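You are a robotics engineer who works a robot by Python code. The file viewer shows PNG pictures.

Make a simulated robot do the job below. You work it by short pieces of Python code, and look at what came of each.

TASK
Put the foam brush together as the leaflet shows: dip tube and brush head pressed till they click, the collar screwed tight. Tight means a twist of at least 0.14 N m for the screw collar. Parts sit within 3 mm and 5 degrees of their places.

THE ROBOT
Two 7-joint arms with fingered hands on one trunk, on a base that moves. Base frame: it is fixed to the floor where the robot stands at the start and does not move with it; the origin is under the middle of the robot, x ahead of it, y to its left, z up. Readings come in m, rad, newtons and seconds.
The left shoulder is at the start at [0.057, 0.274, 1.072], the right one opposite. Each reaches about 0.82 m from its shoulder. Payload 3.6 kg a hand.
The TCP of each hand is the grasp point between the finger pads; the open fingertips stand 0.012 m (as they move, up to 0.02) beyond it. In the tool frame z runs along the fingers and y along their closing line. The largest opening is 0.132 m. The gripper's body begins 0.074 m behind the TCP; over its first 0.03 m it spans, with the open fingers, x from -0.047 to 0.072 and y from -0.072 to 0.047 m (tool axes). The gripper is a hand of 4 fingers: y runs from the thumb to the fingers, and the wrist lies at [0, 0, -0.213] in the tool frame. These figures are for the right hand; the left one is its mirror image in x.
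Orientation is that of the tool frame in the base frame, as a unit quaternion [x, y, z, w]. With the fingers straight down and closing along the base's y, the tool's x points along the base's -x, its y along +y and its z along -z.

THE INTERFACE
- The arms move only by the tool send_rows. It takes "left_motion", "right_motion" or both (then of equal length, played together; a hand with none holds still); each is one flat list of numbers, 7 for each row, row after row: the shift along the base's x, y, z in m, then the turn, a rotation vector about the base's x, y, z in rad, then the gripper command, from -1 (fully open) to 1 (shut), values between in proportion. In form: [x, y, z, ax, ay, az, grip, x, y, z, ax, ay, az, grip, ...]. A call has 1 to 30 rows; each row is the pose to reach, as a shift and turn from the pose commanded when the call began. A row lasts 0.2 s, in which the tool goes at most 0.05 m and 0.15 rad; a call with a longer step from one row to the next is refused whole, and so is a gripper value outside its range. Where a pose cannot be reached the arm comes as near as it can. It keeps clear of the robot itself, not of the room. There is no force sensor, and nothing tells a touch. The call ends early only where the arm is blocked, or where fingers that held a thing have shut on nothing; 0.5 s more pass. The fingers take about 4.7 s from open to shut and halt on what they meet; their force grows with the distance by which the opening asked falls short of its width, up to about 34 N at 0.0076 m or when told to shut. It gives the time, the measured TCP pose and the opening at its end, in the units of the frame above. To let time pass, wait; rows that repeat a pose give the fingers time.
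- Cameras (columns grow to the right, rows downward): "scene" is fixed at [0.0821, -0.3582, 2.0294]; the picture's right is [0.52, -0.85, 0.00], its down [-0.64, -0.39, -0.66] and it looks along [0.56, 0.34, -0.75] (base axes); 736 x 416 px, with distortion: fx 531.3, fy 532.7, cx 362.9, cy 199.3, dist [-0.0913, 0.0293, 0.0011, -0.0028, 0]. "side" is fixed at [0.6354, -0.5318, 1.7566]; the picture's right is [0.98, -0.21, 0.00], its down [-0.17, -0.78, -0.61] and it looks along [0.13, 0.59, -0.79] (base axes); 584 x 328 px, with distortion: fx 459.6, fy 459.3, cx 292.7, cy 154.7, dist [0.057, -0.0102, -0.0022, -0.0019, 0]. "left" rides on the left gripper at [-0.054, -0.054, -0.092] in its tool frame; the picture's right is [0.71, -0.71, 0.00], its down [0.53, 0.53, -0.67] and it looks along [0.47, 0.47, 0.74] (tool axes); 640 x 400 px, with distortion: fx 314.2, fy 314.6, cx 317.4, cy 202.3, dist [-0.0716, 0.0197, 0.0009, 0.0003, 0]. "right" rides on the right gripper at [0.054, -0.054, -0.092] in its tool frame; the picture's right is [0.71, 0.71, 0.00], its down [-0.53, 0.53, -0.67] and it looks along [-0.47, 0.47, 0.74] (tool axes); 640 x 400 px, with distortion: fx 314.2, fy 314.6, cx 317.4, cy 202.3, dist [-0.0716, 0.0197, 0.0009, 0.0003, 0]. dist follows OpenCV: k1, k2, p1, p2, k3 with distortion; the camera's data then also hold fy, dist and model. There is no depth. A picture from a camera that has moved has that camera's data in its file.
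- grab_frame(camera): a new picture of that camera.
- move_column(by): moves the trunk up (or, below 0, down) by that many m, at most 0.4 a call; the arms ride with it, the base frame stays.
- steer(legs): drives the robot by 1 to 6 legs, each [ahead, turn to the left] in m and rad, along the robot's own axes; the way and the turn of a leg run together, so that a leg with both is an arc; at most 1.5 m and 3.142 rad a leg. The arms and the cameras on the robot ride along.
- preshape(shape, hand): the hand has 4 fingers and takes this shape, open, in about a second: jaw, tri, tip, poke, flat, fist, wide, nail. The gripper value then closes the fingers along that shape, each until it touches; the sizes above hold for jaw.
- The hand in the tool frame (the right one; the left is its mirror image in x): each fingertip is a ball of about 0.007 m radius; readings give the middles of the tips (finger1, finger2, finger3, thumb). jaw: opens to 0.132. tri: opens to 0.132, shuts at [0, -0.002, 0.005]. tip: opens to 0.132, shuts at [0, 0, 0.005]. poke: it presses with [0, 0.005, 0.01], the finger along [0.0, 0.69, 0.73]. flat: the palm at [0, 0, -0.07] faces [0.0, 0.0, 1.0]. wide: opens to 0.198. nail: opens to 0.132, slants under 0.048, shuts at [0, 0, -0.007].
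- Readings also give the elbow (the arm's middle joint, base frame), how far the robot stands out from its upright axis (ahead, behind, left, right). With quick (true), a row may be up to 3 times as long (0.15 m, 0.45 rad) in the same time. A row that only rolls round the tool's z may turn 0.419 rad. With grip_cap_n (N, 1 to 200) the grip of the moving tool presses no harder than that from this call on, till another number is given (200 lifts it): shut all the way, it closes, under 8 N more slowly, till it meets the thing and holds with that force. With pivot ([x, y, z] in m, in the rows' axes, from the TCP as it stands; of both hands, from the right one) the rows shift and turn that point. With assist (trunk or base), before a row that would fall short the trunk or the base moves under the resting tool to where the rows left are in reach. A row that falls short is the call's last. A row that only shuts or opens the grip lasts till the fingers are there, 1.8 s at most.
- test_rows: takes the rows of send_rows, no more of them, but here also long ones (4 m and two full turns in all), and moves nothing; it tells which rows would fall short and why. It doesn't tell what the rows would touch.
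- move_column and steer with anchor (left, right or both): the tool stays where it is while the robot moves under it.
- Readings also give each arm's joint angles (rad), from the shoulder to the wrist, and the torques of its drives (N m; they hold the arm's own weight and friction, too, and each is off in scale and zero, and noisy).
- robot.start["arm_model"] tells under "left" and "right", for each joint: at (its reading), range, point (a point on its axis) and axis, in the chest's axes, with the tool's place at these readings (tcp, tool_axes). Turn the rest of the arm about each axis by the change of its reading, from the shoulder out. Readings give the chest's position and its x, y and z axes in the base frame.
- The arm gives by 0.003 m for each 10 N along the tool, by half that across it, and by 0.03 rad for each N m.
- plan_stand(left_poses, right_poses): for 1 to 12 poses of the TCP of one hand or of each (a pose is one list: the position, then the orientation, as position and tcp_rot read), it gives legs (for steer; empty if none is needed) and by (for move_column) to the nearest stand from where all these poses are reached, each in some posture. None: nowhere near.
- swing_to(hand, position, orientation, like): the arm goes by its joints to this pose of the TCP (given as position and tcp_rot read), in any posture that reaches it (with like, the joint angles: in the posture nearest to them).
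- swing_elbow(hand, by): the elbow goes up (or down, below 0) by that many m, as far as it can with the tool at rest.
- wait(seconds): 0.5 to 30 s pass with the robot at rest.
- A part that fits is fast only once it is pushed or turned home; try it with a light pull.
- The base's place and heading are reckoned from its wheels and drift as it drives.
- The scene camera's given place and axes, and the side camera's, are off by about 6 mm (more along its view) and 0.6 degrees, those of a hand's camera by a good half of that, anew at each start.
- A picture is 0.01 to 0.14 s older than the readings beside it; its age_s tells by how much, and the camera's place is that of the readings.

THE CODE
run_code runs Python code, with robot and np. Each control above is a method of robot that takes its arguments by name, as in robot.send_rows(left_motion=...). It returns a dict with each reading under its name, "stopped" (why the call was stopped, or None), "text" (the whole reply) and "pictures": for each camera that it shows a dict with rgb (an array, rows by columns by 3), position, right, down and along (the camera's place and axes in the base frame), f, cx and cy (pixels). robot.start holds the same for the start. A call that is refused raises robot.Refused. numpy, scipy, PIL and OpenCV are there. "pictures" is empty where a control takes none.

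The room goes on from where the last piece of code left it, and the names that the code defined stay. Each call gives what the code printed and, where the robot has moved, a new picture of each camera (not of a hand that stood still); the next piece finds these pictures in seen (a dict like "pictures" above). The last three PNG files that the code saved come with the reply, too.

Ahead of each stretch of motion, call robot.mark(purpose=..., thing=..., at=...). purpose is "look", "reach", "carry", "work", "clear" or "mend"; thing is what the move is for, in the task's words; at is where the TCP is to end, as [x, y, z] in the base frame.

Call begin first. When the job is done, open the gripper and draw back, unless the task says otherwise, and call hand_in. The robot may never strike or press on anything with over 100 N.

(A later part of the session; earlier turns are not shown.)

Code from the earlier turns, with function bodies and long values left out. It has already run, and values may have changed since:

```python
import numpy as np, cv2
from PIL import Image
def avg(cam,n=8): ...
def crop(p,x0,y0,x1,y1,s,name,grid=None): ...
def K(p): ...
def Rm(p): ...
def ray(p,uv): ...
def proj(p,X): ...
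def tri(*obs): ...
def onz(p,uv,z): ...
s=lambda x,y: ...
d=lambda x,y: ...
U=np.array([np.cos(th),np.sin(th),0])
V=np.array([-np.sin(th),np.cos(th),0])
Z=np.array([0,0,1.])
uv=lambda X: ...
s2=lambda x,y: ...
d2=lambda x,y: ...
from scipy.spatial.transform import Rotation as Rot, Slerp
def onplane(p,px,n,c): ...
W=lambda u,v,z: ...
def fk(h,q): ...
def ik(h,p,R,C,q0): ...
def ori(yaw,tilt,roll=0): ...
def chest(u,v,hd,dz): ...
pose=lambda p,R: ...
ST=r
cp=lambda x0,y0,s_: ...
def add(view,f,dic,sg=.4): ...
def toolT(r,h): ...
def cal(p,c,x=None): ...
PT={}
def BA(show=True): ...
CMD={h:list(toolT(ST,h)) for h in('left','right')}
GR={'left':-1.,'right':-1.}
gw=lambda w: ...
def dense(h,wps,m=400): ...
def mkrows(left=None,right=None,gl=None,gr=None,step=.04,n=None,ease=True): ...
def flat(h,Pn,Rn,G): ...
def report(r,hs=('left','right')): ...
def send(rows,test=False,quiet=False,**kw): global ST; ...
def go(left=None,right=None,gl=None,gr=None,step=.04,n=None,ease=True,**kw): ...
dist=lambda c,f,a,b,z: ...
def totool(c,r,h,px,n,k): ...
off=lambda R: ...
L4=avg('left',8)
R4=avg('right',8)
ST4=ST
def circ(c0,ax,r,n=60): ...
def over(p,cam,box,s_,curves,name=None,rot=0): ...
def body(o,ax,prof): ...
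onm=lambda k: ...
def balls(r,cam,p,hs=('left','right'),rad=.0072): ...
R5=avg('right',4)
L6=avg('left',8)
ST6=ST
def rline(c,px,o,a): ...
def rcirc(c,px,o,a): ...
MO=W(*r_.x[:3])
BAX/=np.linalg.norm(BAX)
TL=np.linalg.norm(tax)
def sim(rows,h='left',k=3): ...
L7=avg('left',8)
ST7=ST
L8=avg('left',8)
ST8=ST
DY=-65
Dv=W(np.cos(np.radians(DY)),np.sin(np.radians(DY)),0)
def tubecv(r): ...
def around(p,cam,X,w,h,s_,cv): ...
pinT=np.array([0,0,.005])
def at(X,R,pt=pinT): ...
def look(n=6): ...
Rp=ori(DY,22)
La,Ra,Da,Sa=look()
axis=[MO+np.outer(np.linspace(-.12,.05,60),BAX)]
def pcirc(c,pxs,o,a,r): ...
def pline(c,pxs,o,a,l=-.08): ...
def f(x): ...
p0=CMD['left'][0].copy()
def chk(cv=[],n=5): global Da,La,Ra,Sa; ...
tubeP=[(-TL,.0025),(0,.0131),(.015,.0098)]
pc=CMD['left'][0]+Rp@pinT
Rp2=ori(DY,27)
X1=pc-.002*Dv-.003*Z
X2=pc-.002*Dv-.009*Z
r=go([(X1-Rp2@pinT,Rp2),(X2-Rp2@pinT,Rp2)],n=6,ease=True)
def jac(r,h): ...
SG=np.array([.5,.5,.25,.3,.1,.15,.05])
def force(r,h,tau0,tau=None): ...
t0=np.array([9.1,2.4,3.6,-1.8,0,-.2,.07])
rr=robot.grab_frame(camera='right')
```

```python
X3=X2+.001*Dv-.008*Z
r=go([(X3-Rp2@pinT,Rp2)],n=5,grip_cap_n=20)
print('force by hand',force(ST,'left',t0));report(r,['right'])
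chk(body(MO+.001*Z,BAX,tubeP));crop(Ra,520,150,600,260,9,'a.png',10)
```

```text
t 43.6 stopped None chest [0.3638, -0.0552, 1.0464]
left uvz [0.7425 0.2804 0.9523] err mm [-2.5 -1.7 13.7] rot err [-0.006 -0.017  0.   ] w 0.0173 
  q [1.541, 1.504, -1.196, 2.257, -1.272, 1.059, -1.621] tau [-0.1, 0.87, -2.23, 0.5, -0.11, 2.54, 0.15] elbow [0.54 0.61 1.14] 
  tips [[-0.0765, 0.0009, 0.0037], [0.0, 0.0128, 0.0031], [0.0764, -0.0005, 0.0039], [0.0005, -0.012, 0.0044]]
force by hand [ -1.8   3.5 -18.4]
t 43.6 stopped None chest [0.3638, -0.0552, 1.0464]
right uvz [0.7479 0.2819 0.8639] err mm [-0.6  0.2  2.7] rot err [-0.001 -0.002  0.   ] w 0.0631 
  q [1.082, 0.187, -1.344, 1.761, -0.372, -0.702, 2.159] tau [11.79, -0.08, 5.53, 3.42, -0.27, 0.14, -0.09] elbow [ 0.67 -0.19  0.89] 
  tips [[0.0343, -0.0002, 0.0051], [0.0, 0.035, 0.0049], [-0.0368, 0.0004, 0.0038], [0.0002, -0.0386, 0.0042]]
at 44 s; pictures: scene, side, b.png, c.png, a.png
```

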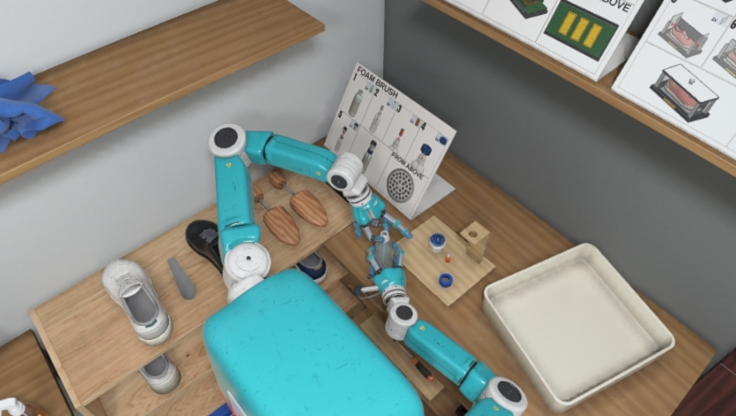

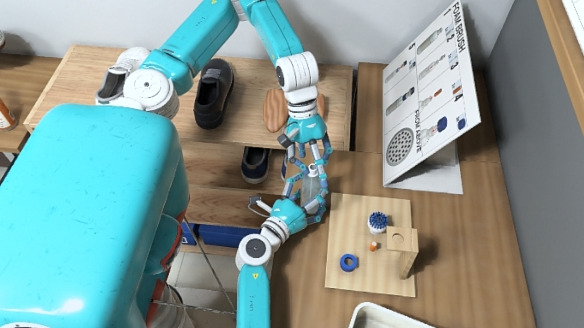

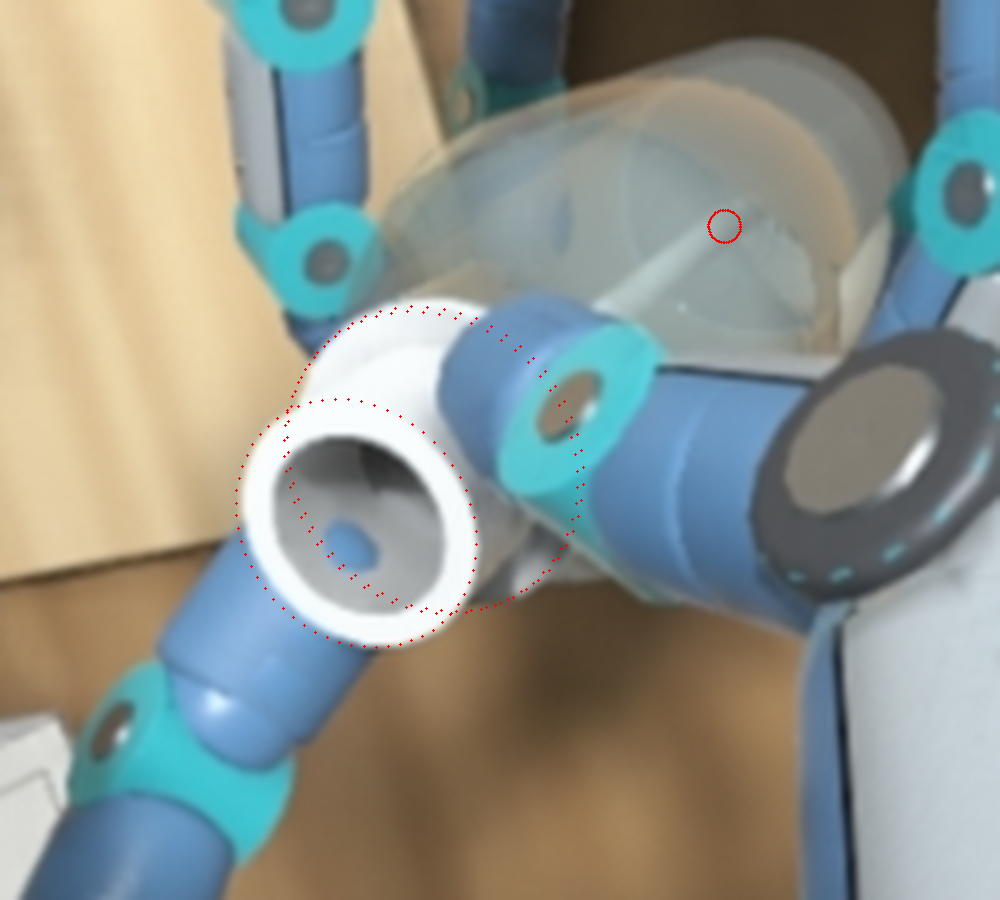

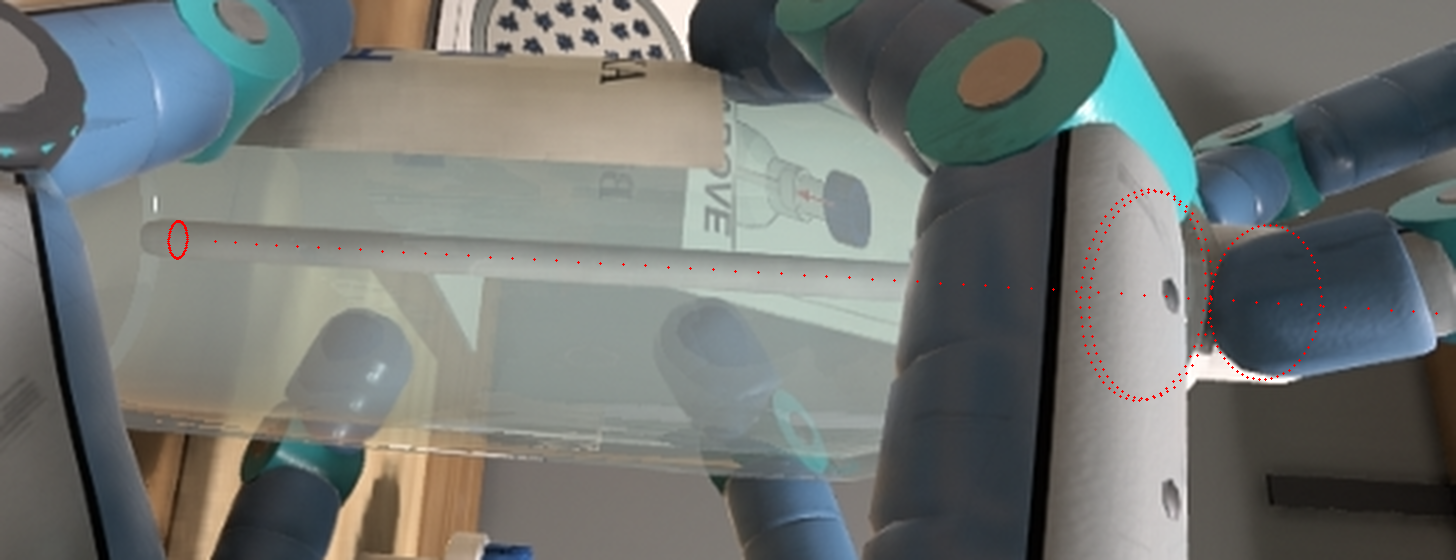

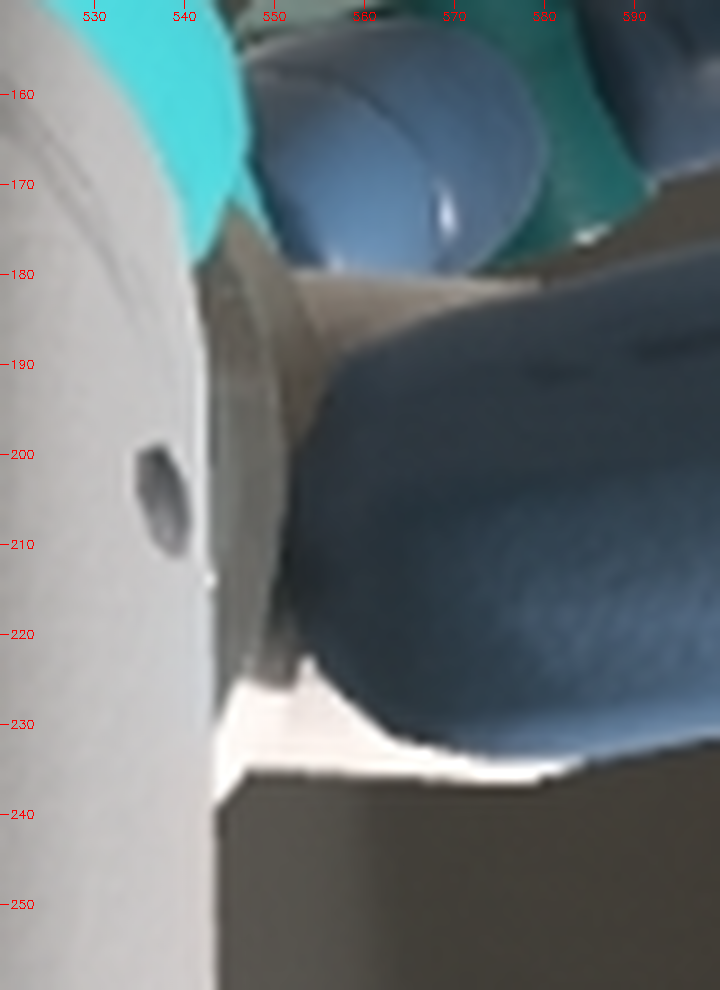

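```python
X4=X3+.0185*Z
r=go([(X4-Rp2@pinT,Rp2)],n=5)
print('force by hand',force(ST,'left',t0));report(r,['right'])
chk(body(MO+.001*Z,BAX,tubeP));crop(Ra,520,150,600,260,9,'a.png',10)
```

```text
t 45.1 stopped None chest [0.3651, -0.0555, 1.0468]
left uvz [0.743  0.281  0.9578] err mm [-2.  -1.1  0.7] rot err [-0.     0.003 -0.   ] w 0.0156 
  q [1.555, 1.494, -1.187, 2.241, -1.246, 1.093, -1.618] tau [11.98, 3.26, 5.67, -2.07, 0.11, -1.14, 0.11] elbow [0.55 0.61 1.14] 
  tips [[-0.0765, 0.0009, 0.0037], [0.0004, 0.0127, 0.0038], [0.0764, -0.0005, 0.0039], [0.0005, -0.012, 0.0044]]
force by hand [-0.  -1.2  6.4]
t 45.1 stopped None chest [0.3651, -0.0555, 1.0468]
right uvz [0.7476 0.2807 0.8664] err mm [-0.9 -1.1  5.2] rot err [ 0.001 -0.003  0.002] w 0.0631 
  q [1.087, 0.188, -1.34, 1.768, -0.368, -0.707, 2.157] tau [9.37, 1.26, 3.03, 2.08, 0.41, 0.06, -0.11] elbow [ 0.67 -0.19  0.89] 
  tips [[0.0343, -0.0002, 0.0051], [0.0, 0.035, 0.0049], [-0.0368, 0.0004, 0.0038], [0.0002, -0.0386, 0.0042]]
at 45 s; pictures: scene, left, side, b.png, c.png, a.png
```

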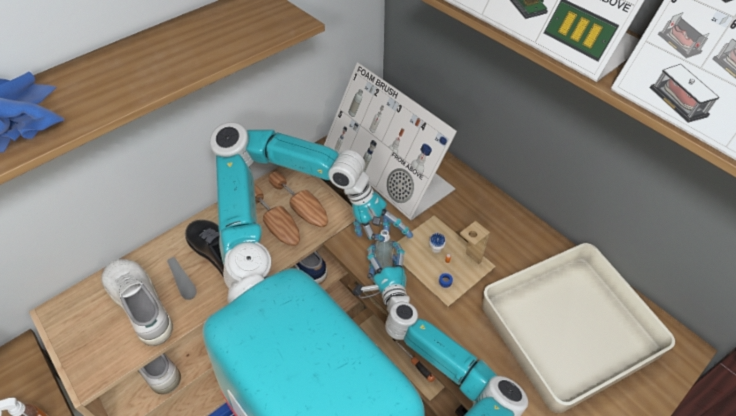

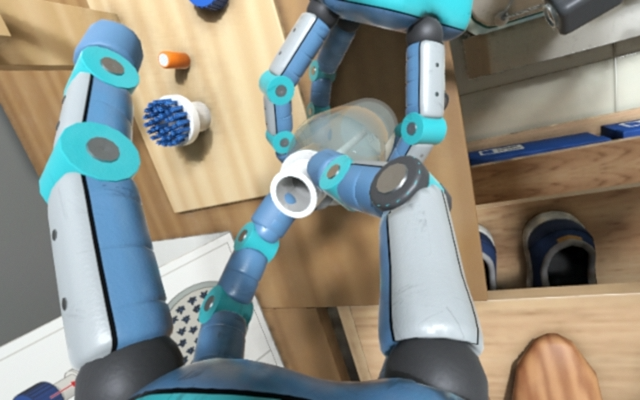

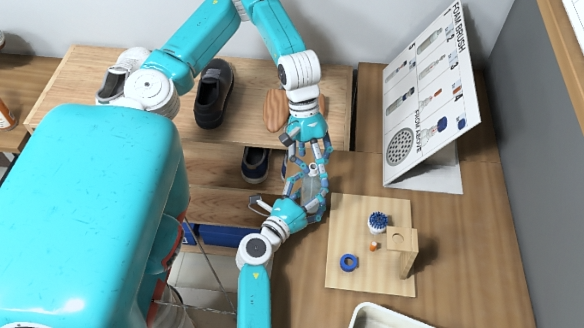

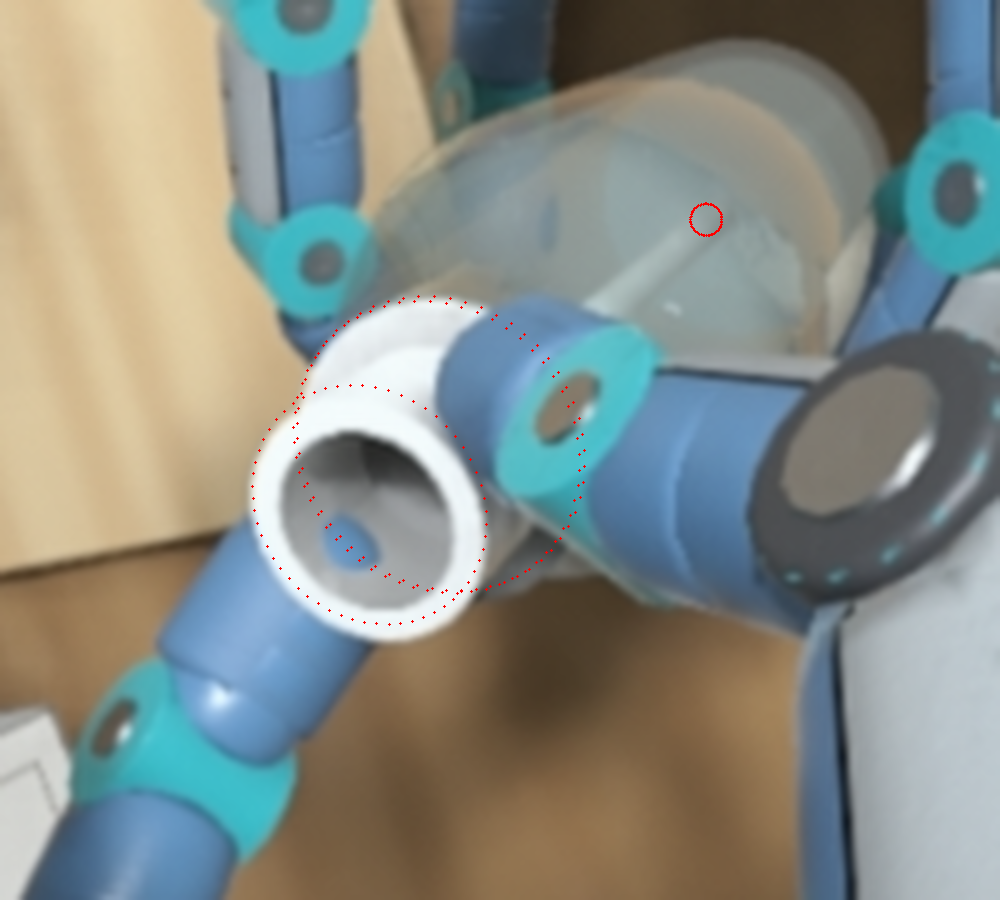

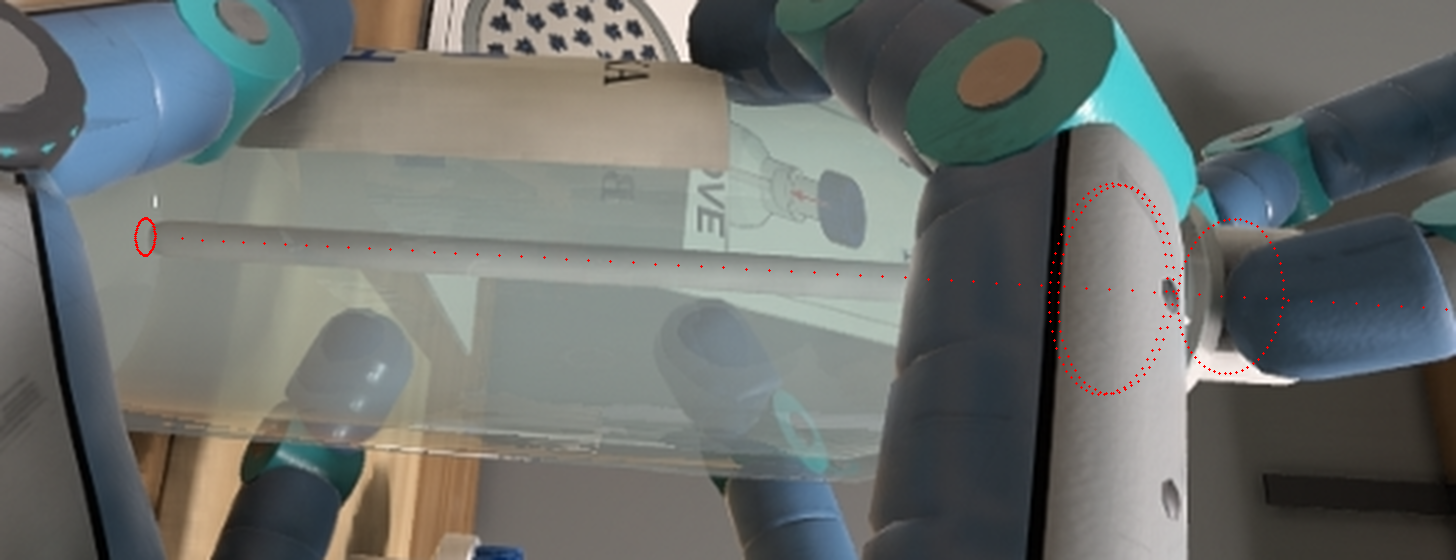

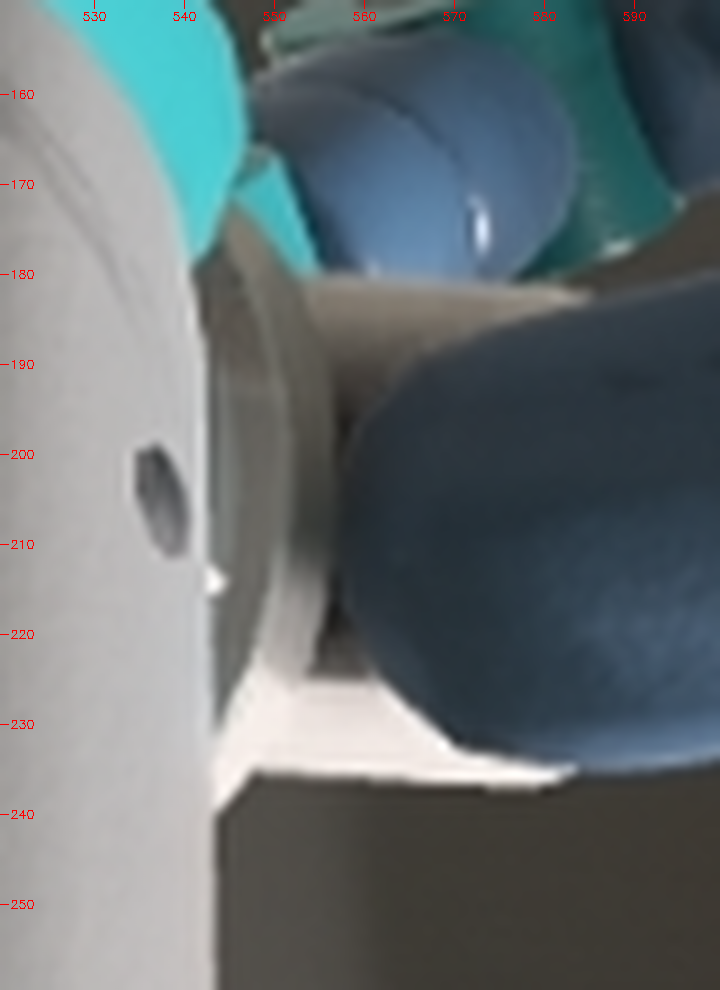

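```python
for nm,Lx,Sx,kn,ds in[('.047',L6,ST6,(437,157),(372,143)),('.040',L7,ST7,(430,159),(365,146.5)),('.024',L4,ST4,(408,169),(346,161)),('.016',L8,ST8,(392,178),(334,169))]:
    c=cal(Lx,'left');print(nm,totool(c,Sx,'left',kn,0,-.010),totool(c,Sx,'left',ds,0,-.009),Sx['left_fingertips'][3])
def seg(a,b,r0,r1,n=6): return [np.r_[np.array(a)+(np.array(b)-np.array(a))*t,r0+(r1-r0)*t] for t in np.linspace(0,1,n)]
def finger(dirv,rt,zt=.005):
    e=np.array([dirv[0],dirv[1],0.]);zz=np.array([0,0,1.])
    rk=np.interp(rt,[.007,.013,.018,.027,.036,.073,.095],[.036,.040,.043,.049,.052,.056,.058]);rd=np.interp(rt,[.007,.013,.027,.036,.073,.095],[.018,.023,.035,.042,.066,.078])
    P=[e*.033-.085*zz,e*rk-.04*zz,e*rd+(zt-.017)*zz,e*rt+zt*zz]
    return seg(P[0],P[1],.011,.011)+seg(P[1],P[2],.011,.010)+seg(P[2],P[3],.010,.0075)
def palm():
    S_=[]
    for a in np.linspace(0,2*np.pi,17)[:-1]:
        for z,r in((-.084,.035),(-.10,.035),(-.118,.03),(-.14,.024),(-.16,.03)): S_.append([r*np.cos(a),r*np.sin(a),z,.012])
    S_+=[[0,0,-.218,.06],[0,0,-.18,.05],[-.06,-.06,-.10,.024],[-.04,-.04,-.11,.012]]
    return S_
def hand(shape,rts):
    S_=palm()
    for rt in rts:
        S_+=finger((0,1),rt)+finger((0,-1),rt)
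        if shape=='jaw':S_+=finger((1,0),rt)+finger((-1,0),rt)
    if shape=='tip':
        for rt,zt in((.095,-.007),(.078,.003)):S_+=finger((1,0),rt,zt)+finger((-1,0),rt,zt)
    return np.array(S_)
def dbox(P,lo,hi):
    q=np.maximum(np.array(lo)-P,P-np.array(hi));return np.linalg.norm(np.maximum(q,0),axis=1)+np.minimum(q.max(1),0)
def dcyl(P,c,r,z0,z1):
    q=np.c_[np.linalg.norm(P[:,:2]-c,axis=1)-r,np.maximum(z0-P[:,2],P[:,2]-z1)];return np.linalg.norm(np.maximum(q,0),axis=1)+np.minimum(q.max(1),0)
UVZ=np.array([U,V,Z])
pr,Rr=toolT(ST,'right');HR=hand('jaw',[.036]);HR[:,0]*=-1;HRw=(pr+HR[:,:3]@Rr.T)@UVZ.T
ENV={'plate':lambda P:dbox(P,(.9024,.113,.936),(.9617,.1626,.944)),'post':lambda P:dbox(P,(.951,.113,.8),(.9617,.1626,.944)),
'brush':lambda P:np.minimum(np.minimum(dcyl(P,(.8998,.2265),.0135,.8,.835),dcyl(P,(.8998,.2265),.022,.833,.844)),dcyl(P,(.8998,.2265),.019,.84,.857)),
'collar':lambda P:dcyl(P,(.84,.1337),.0185,.8,.825),'mat':lambda P:dbox(P,(.793,.078,.7),(.983,.317,.8067)),'table':lambda P:P[:,2]-.801,
'bottle':lambda P:np.minimum(dcyl(P,(.747,.2795),.026,.8,.92),dcyl(P,(.747,.2795),.014,.8,.957)),'tray':lambda P:dbox(P,(.85,-.3,.8),(1.1,.035,.88)),
'rhand':lambda P:(np.linalg.norm(P[:,None]-HRw[None,::2],axis=2)-HR[None,::2,3]).min(1)}
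def clear(H,p,R,skip=()):
    P=(p+H[:,:3]@R.T)@UVZ.T;return {k:round(float((f(P)-H[:,3]).min()),4) for k,f in ENV.items() if k not in skip}
OR=PT['orange top']-.007*Z
for shape in['tip','jaw']:
    H=hand(shape,[.0125,.021]);res=[]
    for yaw in range(-70,41,10):
        for tilt in ([10,13,16,19,22,25] if shape=='tip' else [20,25,30,35,40]):
            for roll in (range(-60,61,10) if shape=='tip' else range(0,91,15)):
                R=ori(yaw,tilt,roll);cc=clear(H,OR-R@pinT,R);res.append((min(cc.values()),yaw,tilt,roll,round(float(np.degrees(np.arcsin(R[2,1]))),1),cc))
    res.sort(key=lambda a:-a[0]);print(shape)
    for a in res[:8]:print(a)
```

```text
.047 [-0.01   -0.0511 -0.0416] [-0.009  -0.0376 -0.0195] [0.0004, -0.0302, 0.0053]
.040 [-0.01   -0.0517 -0.0407] [-0.009  -0.0373 -0.0186] [-0.0001, -0.0274, 0.0049]
.024 [-0.01   -0.0446 -0.0384] [-0.009  -0.0279 -0.0171] [0.0, -0.0181, 0.0056]
.016 [-0.01   -0.0423 -0.0369] [-0.009  -0.025  -0.0157] [-0.0002, -0.0131, 0.0059]
tip
(0.0024, -10, 19, 60, 16.4, {'plate': 0.0025, 'post': 0.0277, 'brush': 0.0059, 'collar': 0.0133, 'mat': 0.0024, 'table': 0.0081, 'bottle': 0.0709, 'tray': 0.0465, 'rhand': 0.0533})
(0.0009, 0, 19, 60, 16.4, {'plate': 0.0009, 'post': 0.0146, 'brush': 0.0061, 'collar': 0.0102, 'mat': 0.0024, 'table': 0.0081, 'bottle': 0.0657, 'tray': 0.049, 'rhand': 0.056})
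(0.0004, -10, 22, 60, 18.9, {'plate': 0.0076, 'post': 0.0285, 'brush': 0.0064, 'collar': 0.0121, 'mat': 0.0004, 'table': 0.0061, 'bottle': 0.062, 'tray': 0.0467, 'rhand': 0.0487})
(0.0004, 0, 22, 60, 18.9, {'plate': 0.0063, 'post': 0.0154, 'brush': 0.0057, 'collar': 0.0087, 'mat': 0.0004, 'table': 0.0061, 'bottle': 0.066, 'tray': 0.0483, 'rhand': 0.0514})
(0.0004, 10, 22, 60, 18.9, {'plate': 0.0043, 'post': 0.0032, 'brush': 0.0021, 'collar': 0.007, 'mat': 0.0004, 'table': 0.0061, 'bottle': 0.0555, 'tray': 0.0388, 'rhand': 0.0491})
(-0.0002, -20, 16, 50, 12.2, {'plate': -0.0002, 'post': 0.0272, 'brush': 0.0047, 'collar': 0.0153, 'mat': 0.0013, 'table': 0.007, 'bottle': 0.0753, 'tray': 0.0473, 'rhand': 0.0576})
(-0.0006, -10, 16, 50, 12.2, {'plate': -0.0006, 'post': 0.0142, 'brush': 0.0051, 'collar': 0.0126, 'mat': 0.0013, 'table': 0.007, 'bottle': 0.066, 'tray': 0.0533, 'rhand': 0.059})
(-0.0007, 10, 19, 60, 16.4, {'plate': -0.0007, 'post': 0.0019, 'brush': 0.0021, 'collar': 0.0087, 'mat': 0.0024, 'table': 0.0081, 'bottle': 0.0552, 'tray': 0.0412, 'rhand': 0.0486})
jaw
(0.0044, 20, 25, 75, 24.1, {'plate': 0.0074, 'post': 0.0384, 'brush': 0.0069, 'collar': 0.0044, 'mat': 0.0046, 'table': 0.0103, 'bottle': 0.0847, 'tray': 0.028, 'rhand': 0.0568})
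(0.0041, 0, 25, 60, 21.5, {'plate': 0.0101, 'post': 0.041, 'brush': 0.0041, 'collar': 0.0073, 'mat': 0.0055, 'table': 0.0112, 'bottle': 0.0641, 'tray': 0.048, 'rhand': 0.0472})
(0.0041, 0, 30, 60, 25.7, {'plate': 0.0172, 'post': 0.0415, 'brush': 0.0045, 'collar': 0.0044, 'mat': 0.0041, 'table': 0.0098, 'bottle': 0.0535, 'tray': 0.048, 'rhand': 0.0398})
(0.0038, 30, 25, 90, 25.0, {'plate': 0.0038, 'post': 0.0357, 'brush': 0.0061, 'collar': 0.0042, 'mat': 0.0043, 'table': 0.01, 'bottle': 0.0924, 'tray': 0.022, 'rhand': 0.0632})
(0.0034, 30, 25, 75, 24.1, {'plate': 0.0034, 'post': 0.0327, 'brush': 0.0041, 'collar': 0.0041, 'mat': 0.0046, 'table': 0.0103, 'bottle': 0.0897, 'tray': 0.0205, 'rhand': 0.0636})
(0.0031, 10, 30, 75, 28.9, {'plate': 0.016, 'post': 0.0399, 'brush': 0.0033, 'collar': 0.0036, 'mat': 0.0031, 'table': 0.0088, 'bottle': 0.0696, 'tray': 0.0414, 'rhand': 0.0458})
(0.0028, 10, 25, 75, 24.1, {'plate': 0.0098, 'post': 0.038, 'brush': 0.0028, 'collar': 0.0067, 'mat': 0.0046, 'table': 0.0103, 'bottle': 0.0767, 'tray': 0.0419, 'rhand': 0.0515})
(0.0027, 0, 20, 60, 17.2, {'plate': 0.0027, 'post': 0.0393, 'brush': 0.0036, 'collar': 0.0096, 'mat': 0.007, 'table': 0.0127, 'bottle': 0.0756, 'tray': 0.0487, 'rhand': 0.0545})
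at 45 s; pictures: none, as the robot has not moved
```

```python
def finger(dirv,rt,zt=.005):
    e=np.array([dirv[0],dirv[1],0.]);zz=np.array([0,0,1.])
    rk=np.interp(rt,[.007,.013,.018,.027,.036,.073,.095],[.038,.042,.0446,.051,.052,.056,.058]);rd=np.interp(rt,[.007,.013,.018,.027,.036,.073,.095],[.019,.025,.028,.037,.042,.066,.078])
    P=[e*.033-.085*zz,e*rk-.039*zz,e*rd+(zt-.02)*zz,e*rt+zt*zz]
    return seg(P[0],P[1],.011,.011)+seg(P[1],P[2],.011,.010)+seg(P[2],P[3],.010,.0075)
OR=PT['orange top']-.0085*Z
H=hand('jaw',[.0125,.0195]);res=[]
for yaw in range(-30,31,5):
    for tilt in [19,21,23,25]:
        for roll in range(30,91,5):
            R=ori(yaw,tilt,roll);cc=clear(H,OR-R@pinT,R,skip=('rhand','tray','bottle','table','post'));res.append((min(cc['plate']-.002,cc['brush'],cc['collar'],cc['mat']+.003),yaw,tilt,roll,cc))
res.sort(key=lambda a:-a[0])
for a in res[:10]:print(a)
i1=over(R4,'right',(222,255,275,292),12,[],rot=1);i2=over(R5,'right',(375,75,435,122),12,[],rot=1)
Image.fromarray(np.hstack([np.pad(i1,((0,i2.shape[0]-i1.shape[0]),(0,0),(0,0))),i2])).save('a.png')
```

```text
(0.0055, 10, 25, 70, {'plate': 0.0103, 'brush': 0.0058, 'collar': 0.0055, 'mat': 0.0039})
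(0.0054, 5, 25, 65, {'plate': 0.0105, 'brush': 0.0054, 'collar': 0.0062, 'mat': 0.0042})
(0.0052, 5, 23, 65, {'plate': 0.0072, 'brush': 0.0052, 'collar': 0.0076, 'mat': 0.0048})
(0.005, 0, 25, 60, {'plate': 0.011, 'brush': 0.005, 'collar': 0.0071, 'mat': 0.0046})
(0.0049, 10, 25, 65, {'plate': 0.0097, 'brush': 0.0049, 'collar': 0.0052, 'mat': 0.0042})
(0.0048, 0, 23, 60, {'plate': 0.0081, 'brush': 0.0048, 'collar': 0.0083, 'mat': 0.0051})
(0.0048, 15, 25, 75, {'plate': 0.0094, 'brush': 0.0062, 'collar': 0.0048, 'mat': 0.0037})
(0.0047, 20, 25, 85, {'plate': 0.0072, 'brush': 0.0047, 'collar': 0.0052, 'mat': 0.0035})
(0.0046, 10, 23, 70, {'plate': 0.0066, 'brush': 0.0056, 'collar': 0.0069, 'mat': 0.0045})
(0.0045, 15, 25, 70, {'plate': 0.0088, 'brush': 0.0062, 'collar': 0.0045, 'mat': 0.0039})
at 45 s; pictures: a.png
```

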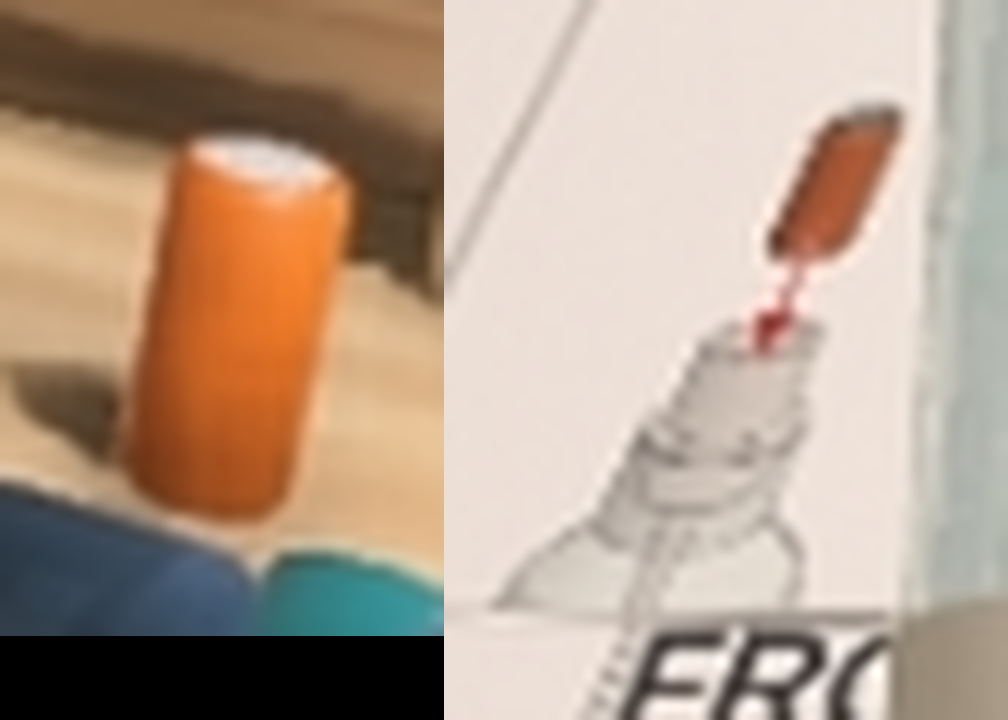

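```python
Ro=ori(5,23,63);gO=OR-Ro@pinT
preO=gO-Ro[:,2]*.036-.006*U
p0=CMD['left'][0]-.005*Z
lw=[(p0+W(0,.003,.045),ori(-58,25,5)),(W(.80,.20,.985),ori(-5,23,55)),(gO-Ro[:,2]*.09-.02*U,Ro),(preO,Ro)]
rows=mkrows(lw,gl=gw(.025),n=19)
def pathclear(rows,w0,w1,shape='jaw',skip=()):
    for i,(p,R) in enumerate(zip(rows['left'][0],rows['left'][1].as_matrix())):
        w=max(w1,w0-.028*.2*max(0,i-1)) if w1<w0 else min(w1,w0+.028*.2*(i+1));cc=clear(hand(shape,[w/2+.007]),p,R,skip);k=sorted(cc,key=cc.get)[:2];print(i,uv(p).round(3),round(w,3),[(a,cc[a]) for a in k])
pathclear(rows,.132,.025);sim(rows,k=6);send(rows,test=True)
for t in np.linspace(0,1,5):print(clear(hand('jaw',[.0195]),preO+(gO-preO)*t,Ro,('rhand','tray','bottle','table','post')))
```

```text
0 [0.745 0.283 0.964] 0.132 [('bottle', 0.0343), ('rhand', 0.0392)]
1 [0.745 0.285 0.979] 0.132 [('bottle', 0.0407), ('rhand', 0.052)]
2 [0.745 0.285 0.997] 0.126 [('bottle', 0.0462), ('rhand', 0.0667)]
3 [0.747 0.282 0.997] 0.121 [('bottle', 0.0412), ('rhand', 0.065)]
4 [0.753 0.271 0.996] 0.115 [('bottle', 0.0285), ('rhand', 0.0614)]
5 [0.761 0.256 0.995] 0.11 [('bottle', 0.0122), ('rhand', 0.0536)]
6 [0.771 0.241 0.993] 0.104 [('bottle', 0.0056), ('rhand', 0.0504)]
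7 [0.781 0.225 0.991] 0.098 [('bottle', 0.0058), ('rhand', 0.0511)]
8 [0.791 0.211 0.988] 0.093 [('bottle', 0.0149), ('rhand', 0.0504)]
9 [0.8   0.2   0.985] 0.087 [('bottle', 0.0287), ('rhand', 0.0477)]
10 [0.81  0.19  0.973] 0.082 [('bottle', 0.0378), ('rhand', 0.0406)]
11 [0.817 0.183 0.958] 0.076 [('rhand', 0.0343), ('bottle', 0.0407)]
12 [0.823 0.178 0.941] 0.07 [('rhand', 0.032), ('bottle', 0.043)]
13 [0.83  0.175 0.924] 0.065 [('rhand', 0.0295), ('plate', 0.0439)]
14 [0.839 0.174 0.908] 0.059 [('rhand', 0.0266), ('plate', 0.0387)]
15 [0.849 0.174 0.893] 0.054 [('rhand', 0.0289), ('plate', 0.0315)]
16 [0.86  0.175 0.878] 0.048 [('plate', 0.0239), ('brush', 0.0259)]
17 [0.867 0.175 0.868] 0.042 [('brush', 0.0173), ('plate', 0.0228)]
18 [0.871 0.176 0.864] 0.037 [('brush', 0.0144), ('collar', 0.021)]
0 [0.745 0.283 0.964] cam [0.69 0.25 1.08] f1 [0.78 0.21 1.01] f3 [0.71 0.36 0.93] [ 1.49  1.48 -1.09  2.23 -1.26  1.14 -1.61] 0.0 [0.55 0.61 1.14]
6 [0.771 0.241 0.993] cam [0.71 0.18 1.09] f1 [0.81 0.16 1.03] f3 [0.73 0.32 0.97] [ 1.9   1.25 -1.37  2.17 -1.42  1.27 -1.28] 0.0 [0.6  0.55 1.19]
12 [0.823 0.178 0.941] cam [0.77 0.09 1.02] f1 [0.87 0.1  0.97] f3 [0.77 0.26 0.93] [ 1.98  0.87 -1.59  1.95 -1.62  1.29 -1.08] 0.0 [0.67 0.45 1.2 ]
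18 [0.871 0.176 0.864] cam [0.82 0.09 0.95] f1 [0.92 0.09 0.89] f3 [0.82 0.26 0.85] [ 1.81  0.74 -1.64  1.77 -1.78  1.22 -1.12] 0.0 [0.69 0.43 1.14]
19 rows: every row is in reach
left fingertips at the last pose, as now bent (base frame): [[0.895, -0.193, 0.875], [0.892, -0.117, 0.866], [0.866, -0.046, 0.848], [0.869, -0.123, 0.857]]
{'plate': 0.0222, 'brush': 0.0172, 'collar': 0.0252, 'mat': 0.038}
{'plate': 0.0158, 'brush': 0.0133, 'collar': 0.0206, 'mat': 0.0298}
{'plate': 0.0108, 'brush': 0.0099, 'collar': 0.0163, 'mat': 0.0215}
{'plate': 0.0072, 'brush': 0.0071, 'collar': 0.012, 'mat': 0.0132}
{'plate': 0.0071, 'brush': 0.0054, 'collar': 0.0074, 'mat': 0.0049}
at 45 s; pictures: scene, side
```

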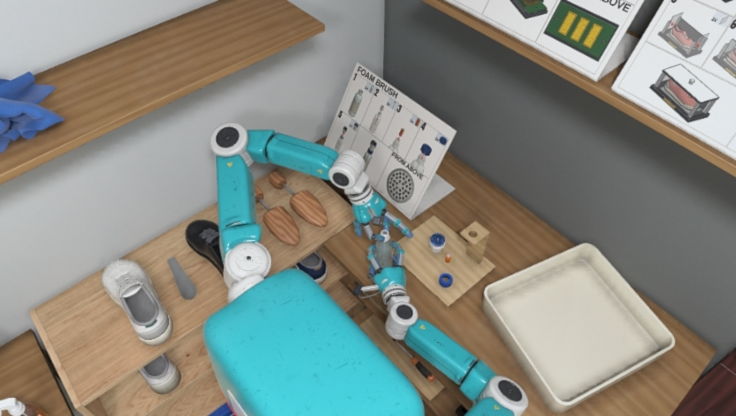

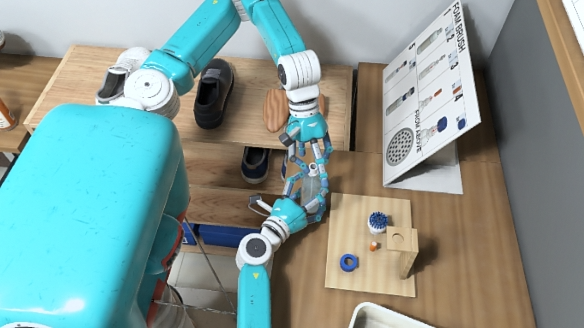

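```python
robot.mark(purpose="clear",thing="dip tube",at=list(map(float,p0+.065*Z)))
r=go([(p0,CMD['left'][1])],n=1,quiet=True)
r=robot.preshape(shape='jaw',hand='left');ST=r;GR['left']=-1.;report(r)
L10=avg('left',8);R10=avg('right',8);ST10=r
robot.mark(purpose="reach",thing="orange mesh insert",at=list(map(float,gO)))
lw=[(p0+W(0,0,.062),ori(-58,22,5)),(W(.795,.205,1.005),ori(-10,21,50)),(gO-Ro[:,2]*.09-.02*U,Ro),(preO,Ro)]
r=go(lw,gl=gw(.025),n=20)
L11=avg('left',8);R11=avg('right',6);ST11=ST
orP=[(0,.0058),(.0265,.0065),(.0277,.0053)];brushP=[(0,.013),(.027,.013),(.027,.0215),(.037,.0215),(.0495,.018)];colP=[(0,.0178),(.0176,.0178),(.0176,.0103)]
cv=body(onm('brush top'),Z,brushP)+body(onm('collar top'),Z,colP)+body(onm('orange top'),Z,orP)
over(L11,'left',(200,50,440,270),5,cv+balls(ST,'left',L11,['left']),'a.png')
over(L10,'left',(240,100,400,250),7,body(MO+.001*Z,BAX,tubeP),'b.png');over(R10,'right',(520,150,620,260),9,body(MO+.001*Z,BAX,tubeP),'c.png');
```

```text
t 46.7 stopped None chest [0.365, -0.0555, 1.0469]
left uvz [0.7423 0.2804 0.954 ] err mm [-2.7 -1.7  1.9] rot err [0.001 0.005 0.001] w 0.1264 
  q [1.548, 1.496, -1.187, 2.248, -1.253, 1.086, -1.616] tau [8.92, 2.01, 3.71, -1.8, -0.15, -0.3, 0.07] elbow [0.54 0.61 1.14] 
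  tips [[-0.0731, 0.0001, 0.0046], [0.0008, 0.0671, 0.0071], [0.0719, 0.0001, 0.0053], [0.0003, -0.0702, 0.006]]
right uvz [0.7489 0.2822 0.8649] err mm [0.4 0.4 3.7] rot err [-0.001 -0.002  0.   ] w 0.0631 
  q [1.082, 0.188, -1.342, 1.763, -0.372, -0.702, 2.159] tau [11.37, 0.4, 4.76, 2.9, -0.03, -0.02, -0.03] elbow [ 0.67 -0.19  0.88] 
  tips [[0.0343, -0.0002, 0.0051], [0.0, 0.035, 0.0049], [-0.0368, 0.0004, 0.0038], [0.0002, -0.0386, 0.0042]]
t 51.2 stopped None chest [0.3652, -0.0556, 1.0466]
left uvz [0.8702 0.1751 0.8647] err mm [-0.8 -0.7  1.1] rot err [-0.002  0.004 -0.   ] w 0.0241 
  q [1.726, 0.75, -1.515, 1.78, -1.826, 1.312, -1.141] tau [14.42, 3.67, 4.23, -0.87, -0.6, 0.01, 0.09] elbow [0.7  0.44 1.12] 
  tips [[-0.0197, 0.0004, 0.005], [-0.0005, 0.0183, 0.0047], [0.0191, -0.0003, 0.0052], [0.0001, -0.019, 0.0056]]
at 51 s; pictures: scene, left, side, a.png, b.png, c.png
```

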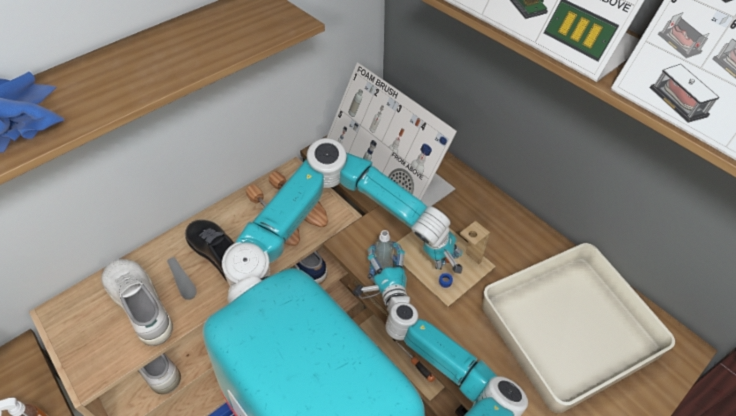

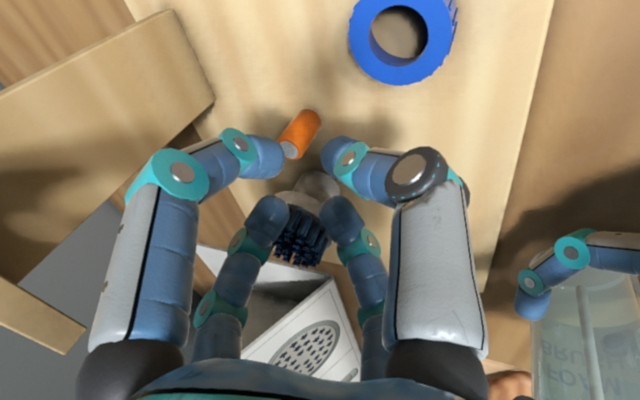

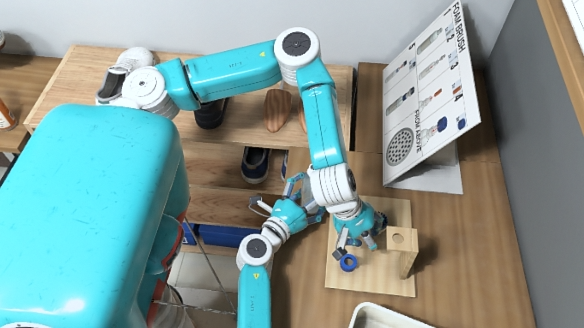

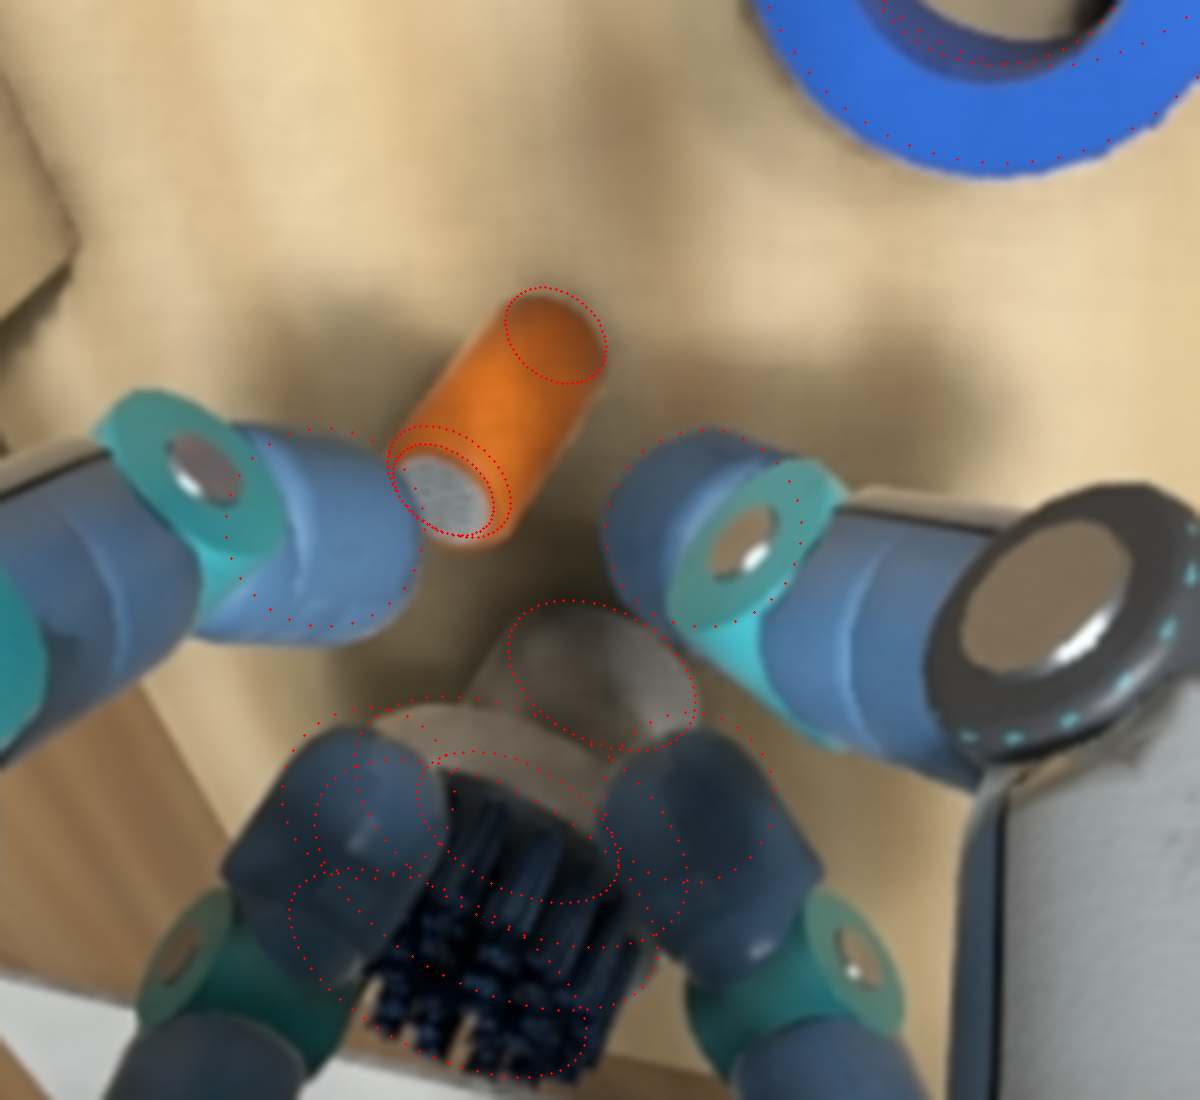

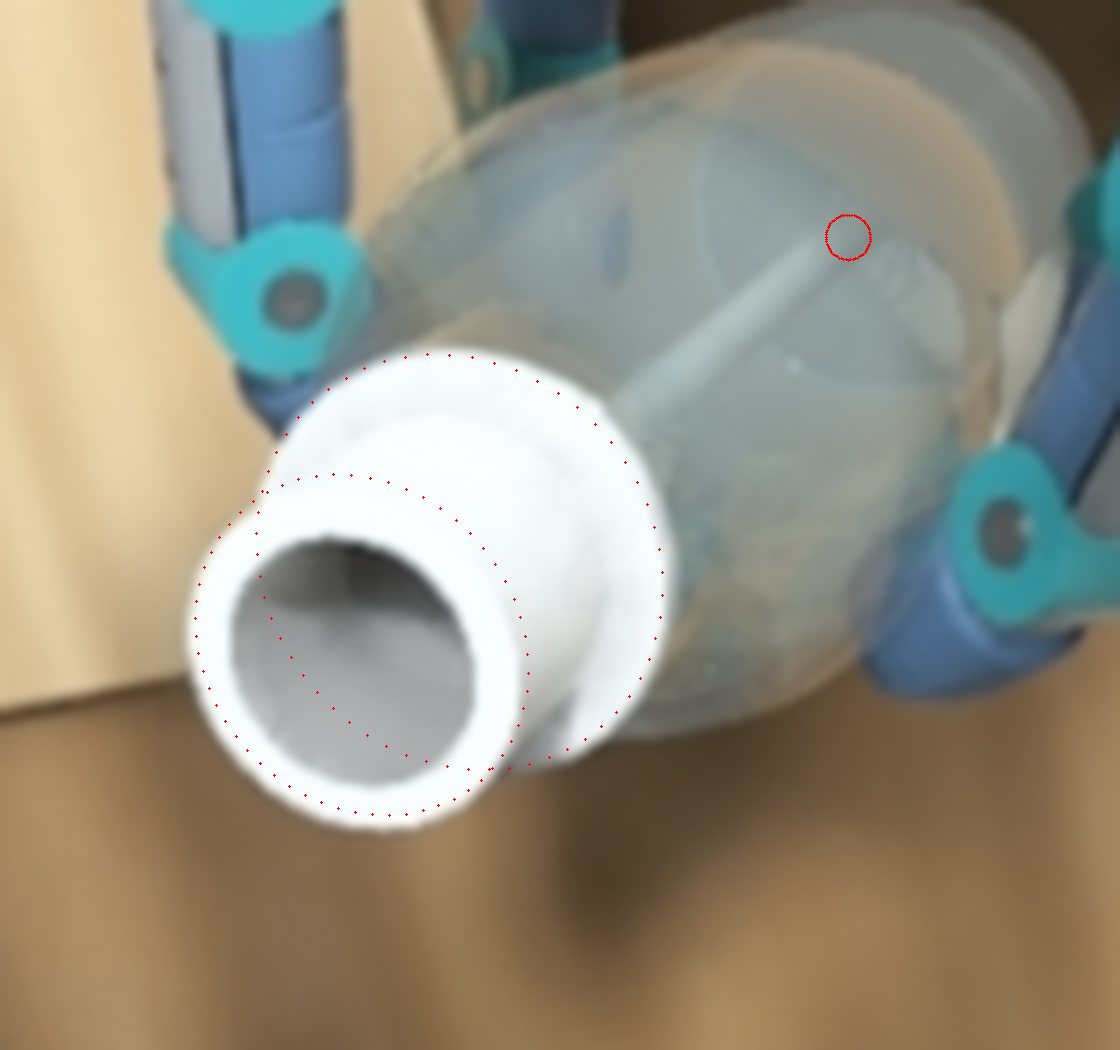

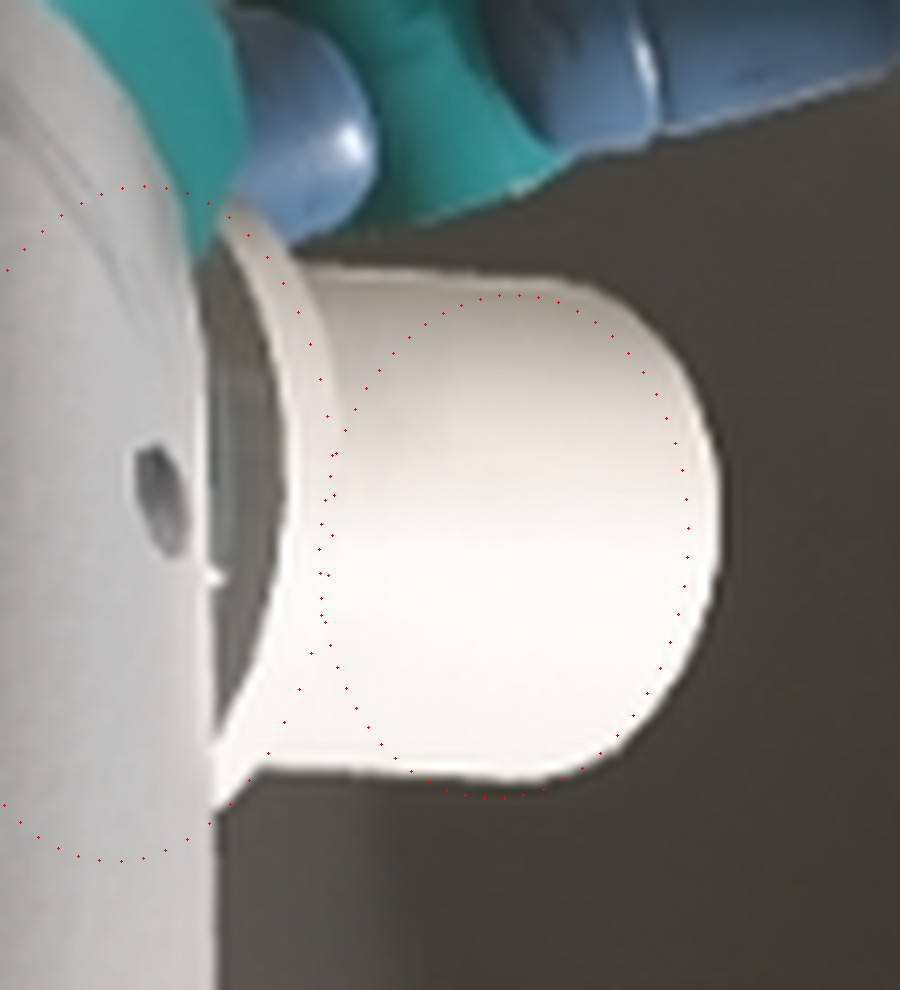

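```python
gOc=gO+W(.001,.001,-.0012)
r=go([(gOc,Ro)],step=.014)
L12=avg('left',6);R12=avg('right',6);ST12=ST
over(L12,'left',(220,100,400,270),6,cv+balls(ST,'left',L12,['left']),'a.png')
over(R12,'right',(170,240,440,400),5,[],'b.png',rot=1)
crop(avg('side',5),320,190,430,290,9,'c.png')
```

```text
t 52.7 stopped None chest [0.3652, -0.0556, 1.0466]
left uvz [0.8894 0.1758 0.8306] err mm [-2.6 -2.2  1.3] rot err [-0.002  0.004 -0.   ] w 0.0241 
  q [1.667, 0.707, -1.546, 1.688, -1.88, 1.253, -1.18] tau [15.28, 4.02, 4.17, -0.64, -0.54, 0.06, 0.1] elbow [0.7  0.43 1.1 ] 
  tips [[-0.0197, 0.0004, 0.005], [-0.0005, 0.0183, 0.0047], [0.0191, -0.0003, 0.0052], [0.0001, -0.019, 0.0056]]
at 53 s; pictures: scene, left, side, a.png, b.png, c.png
```

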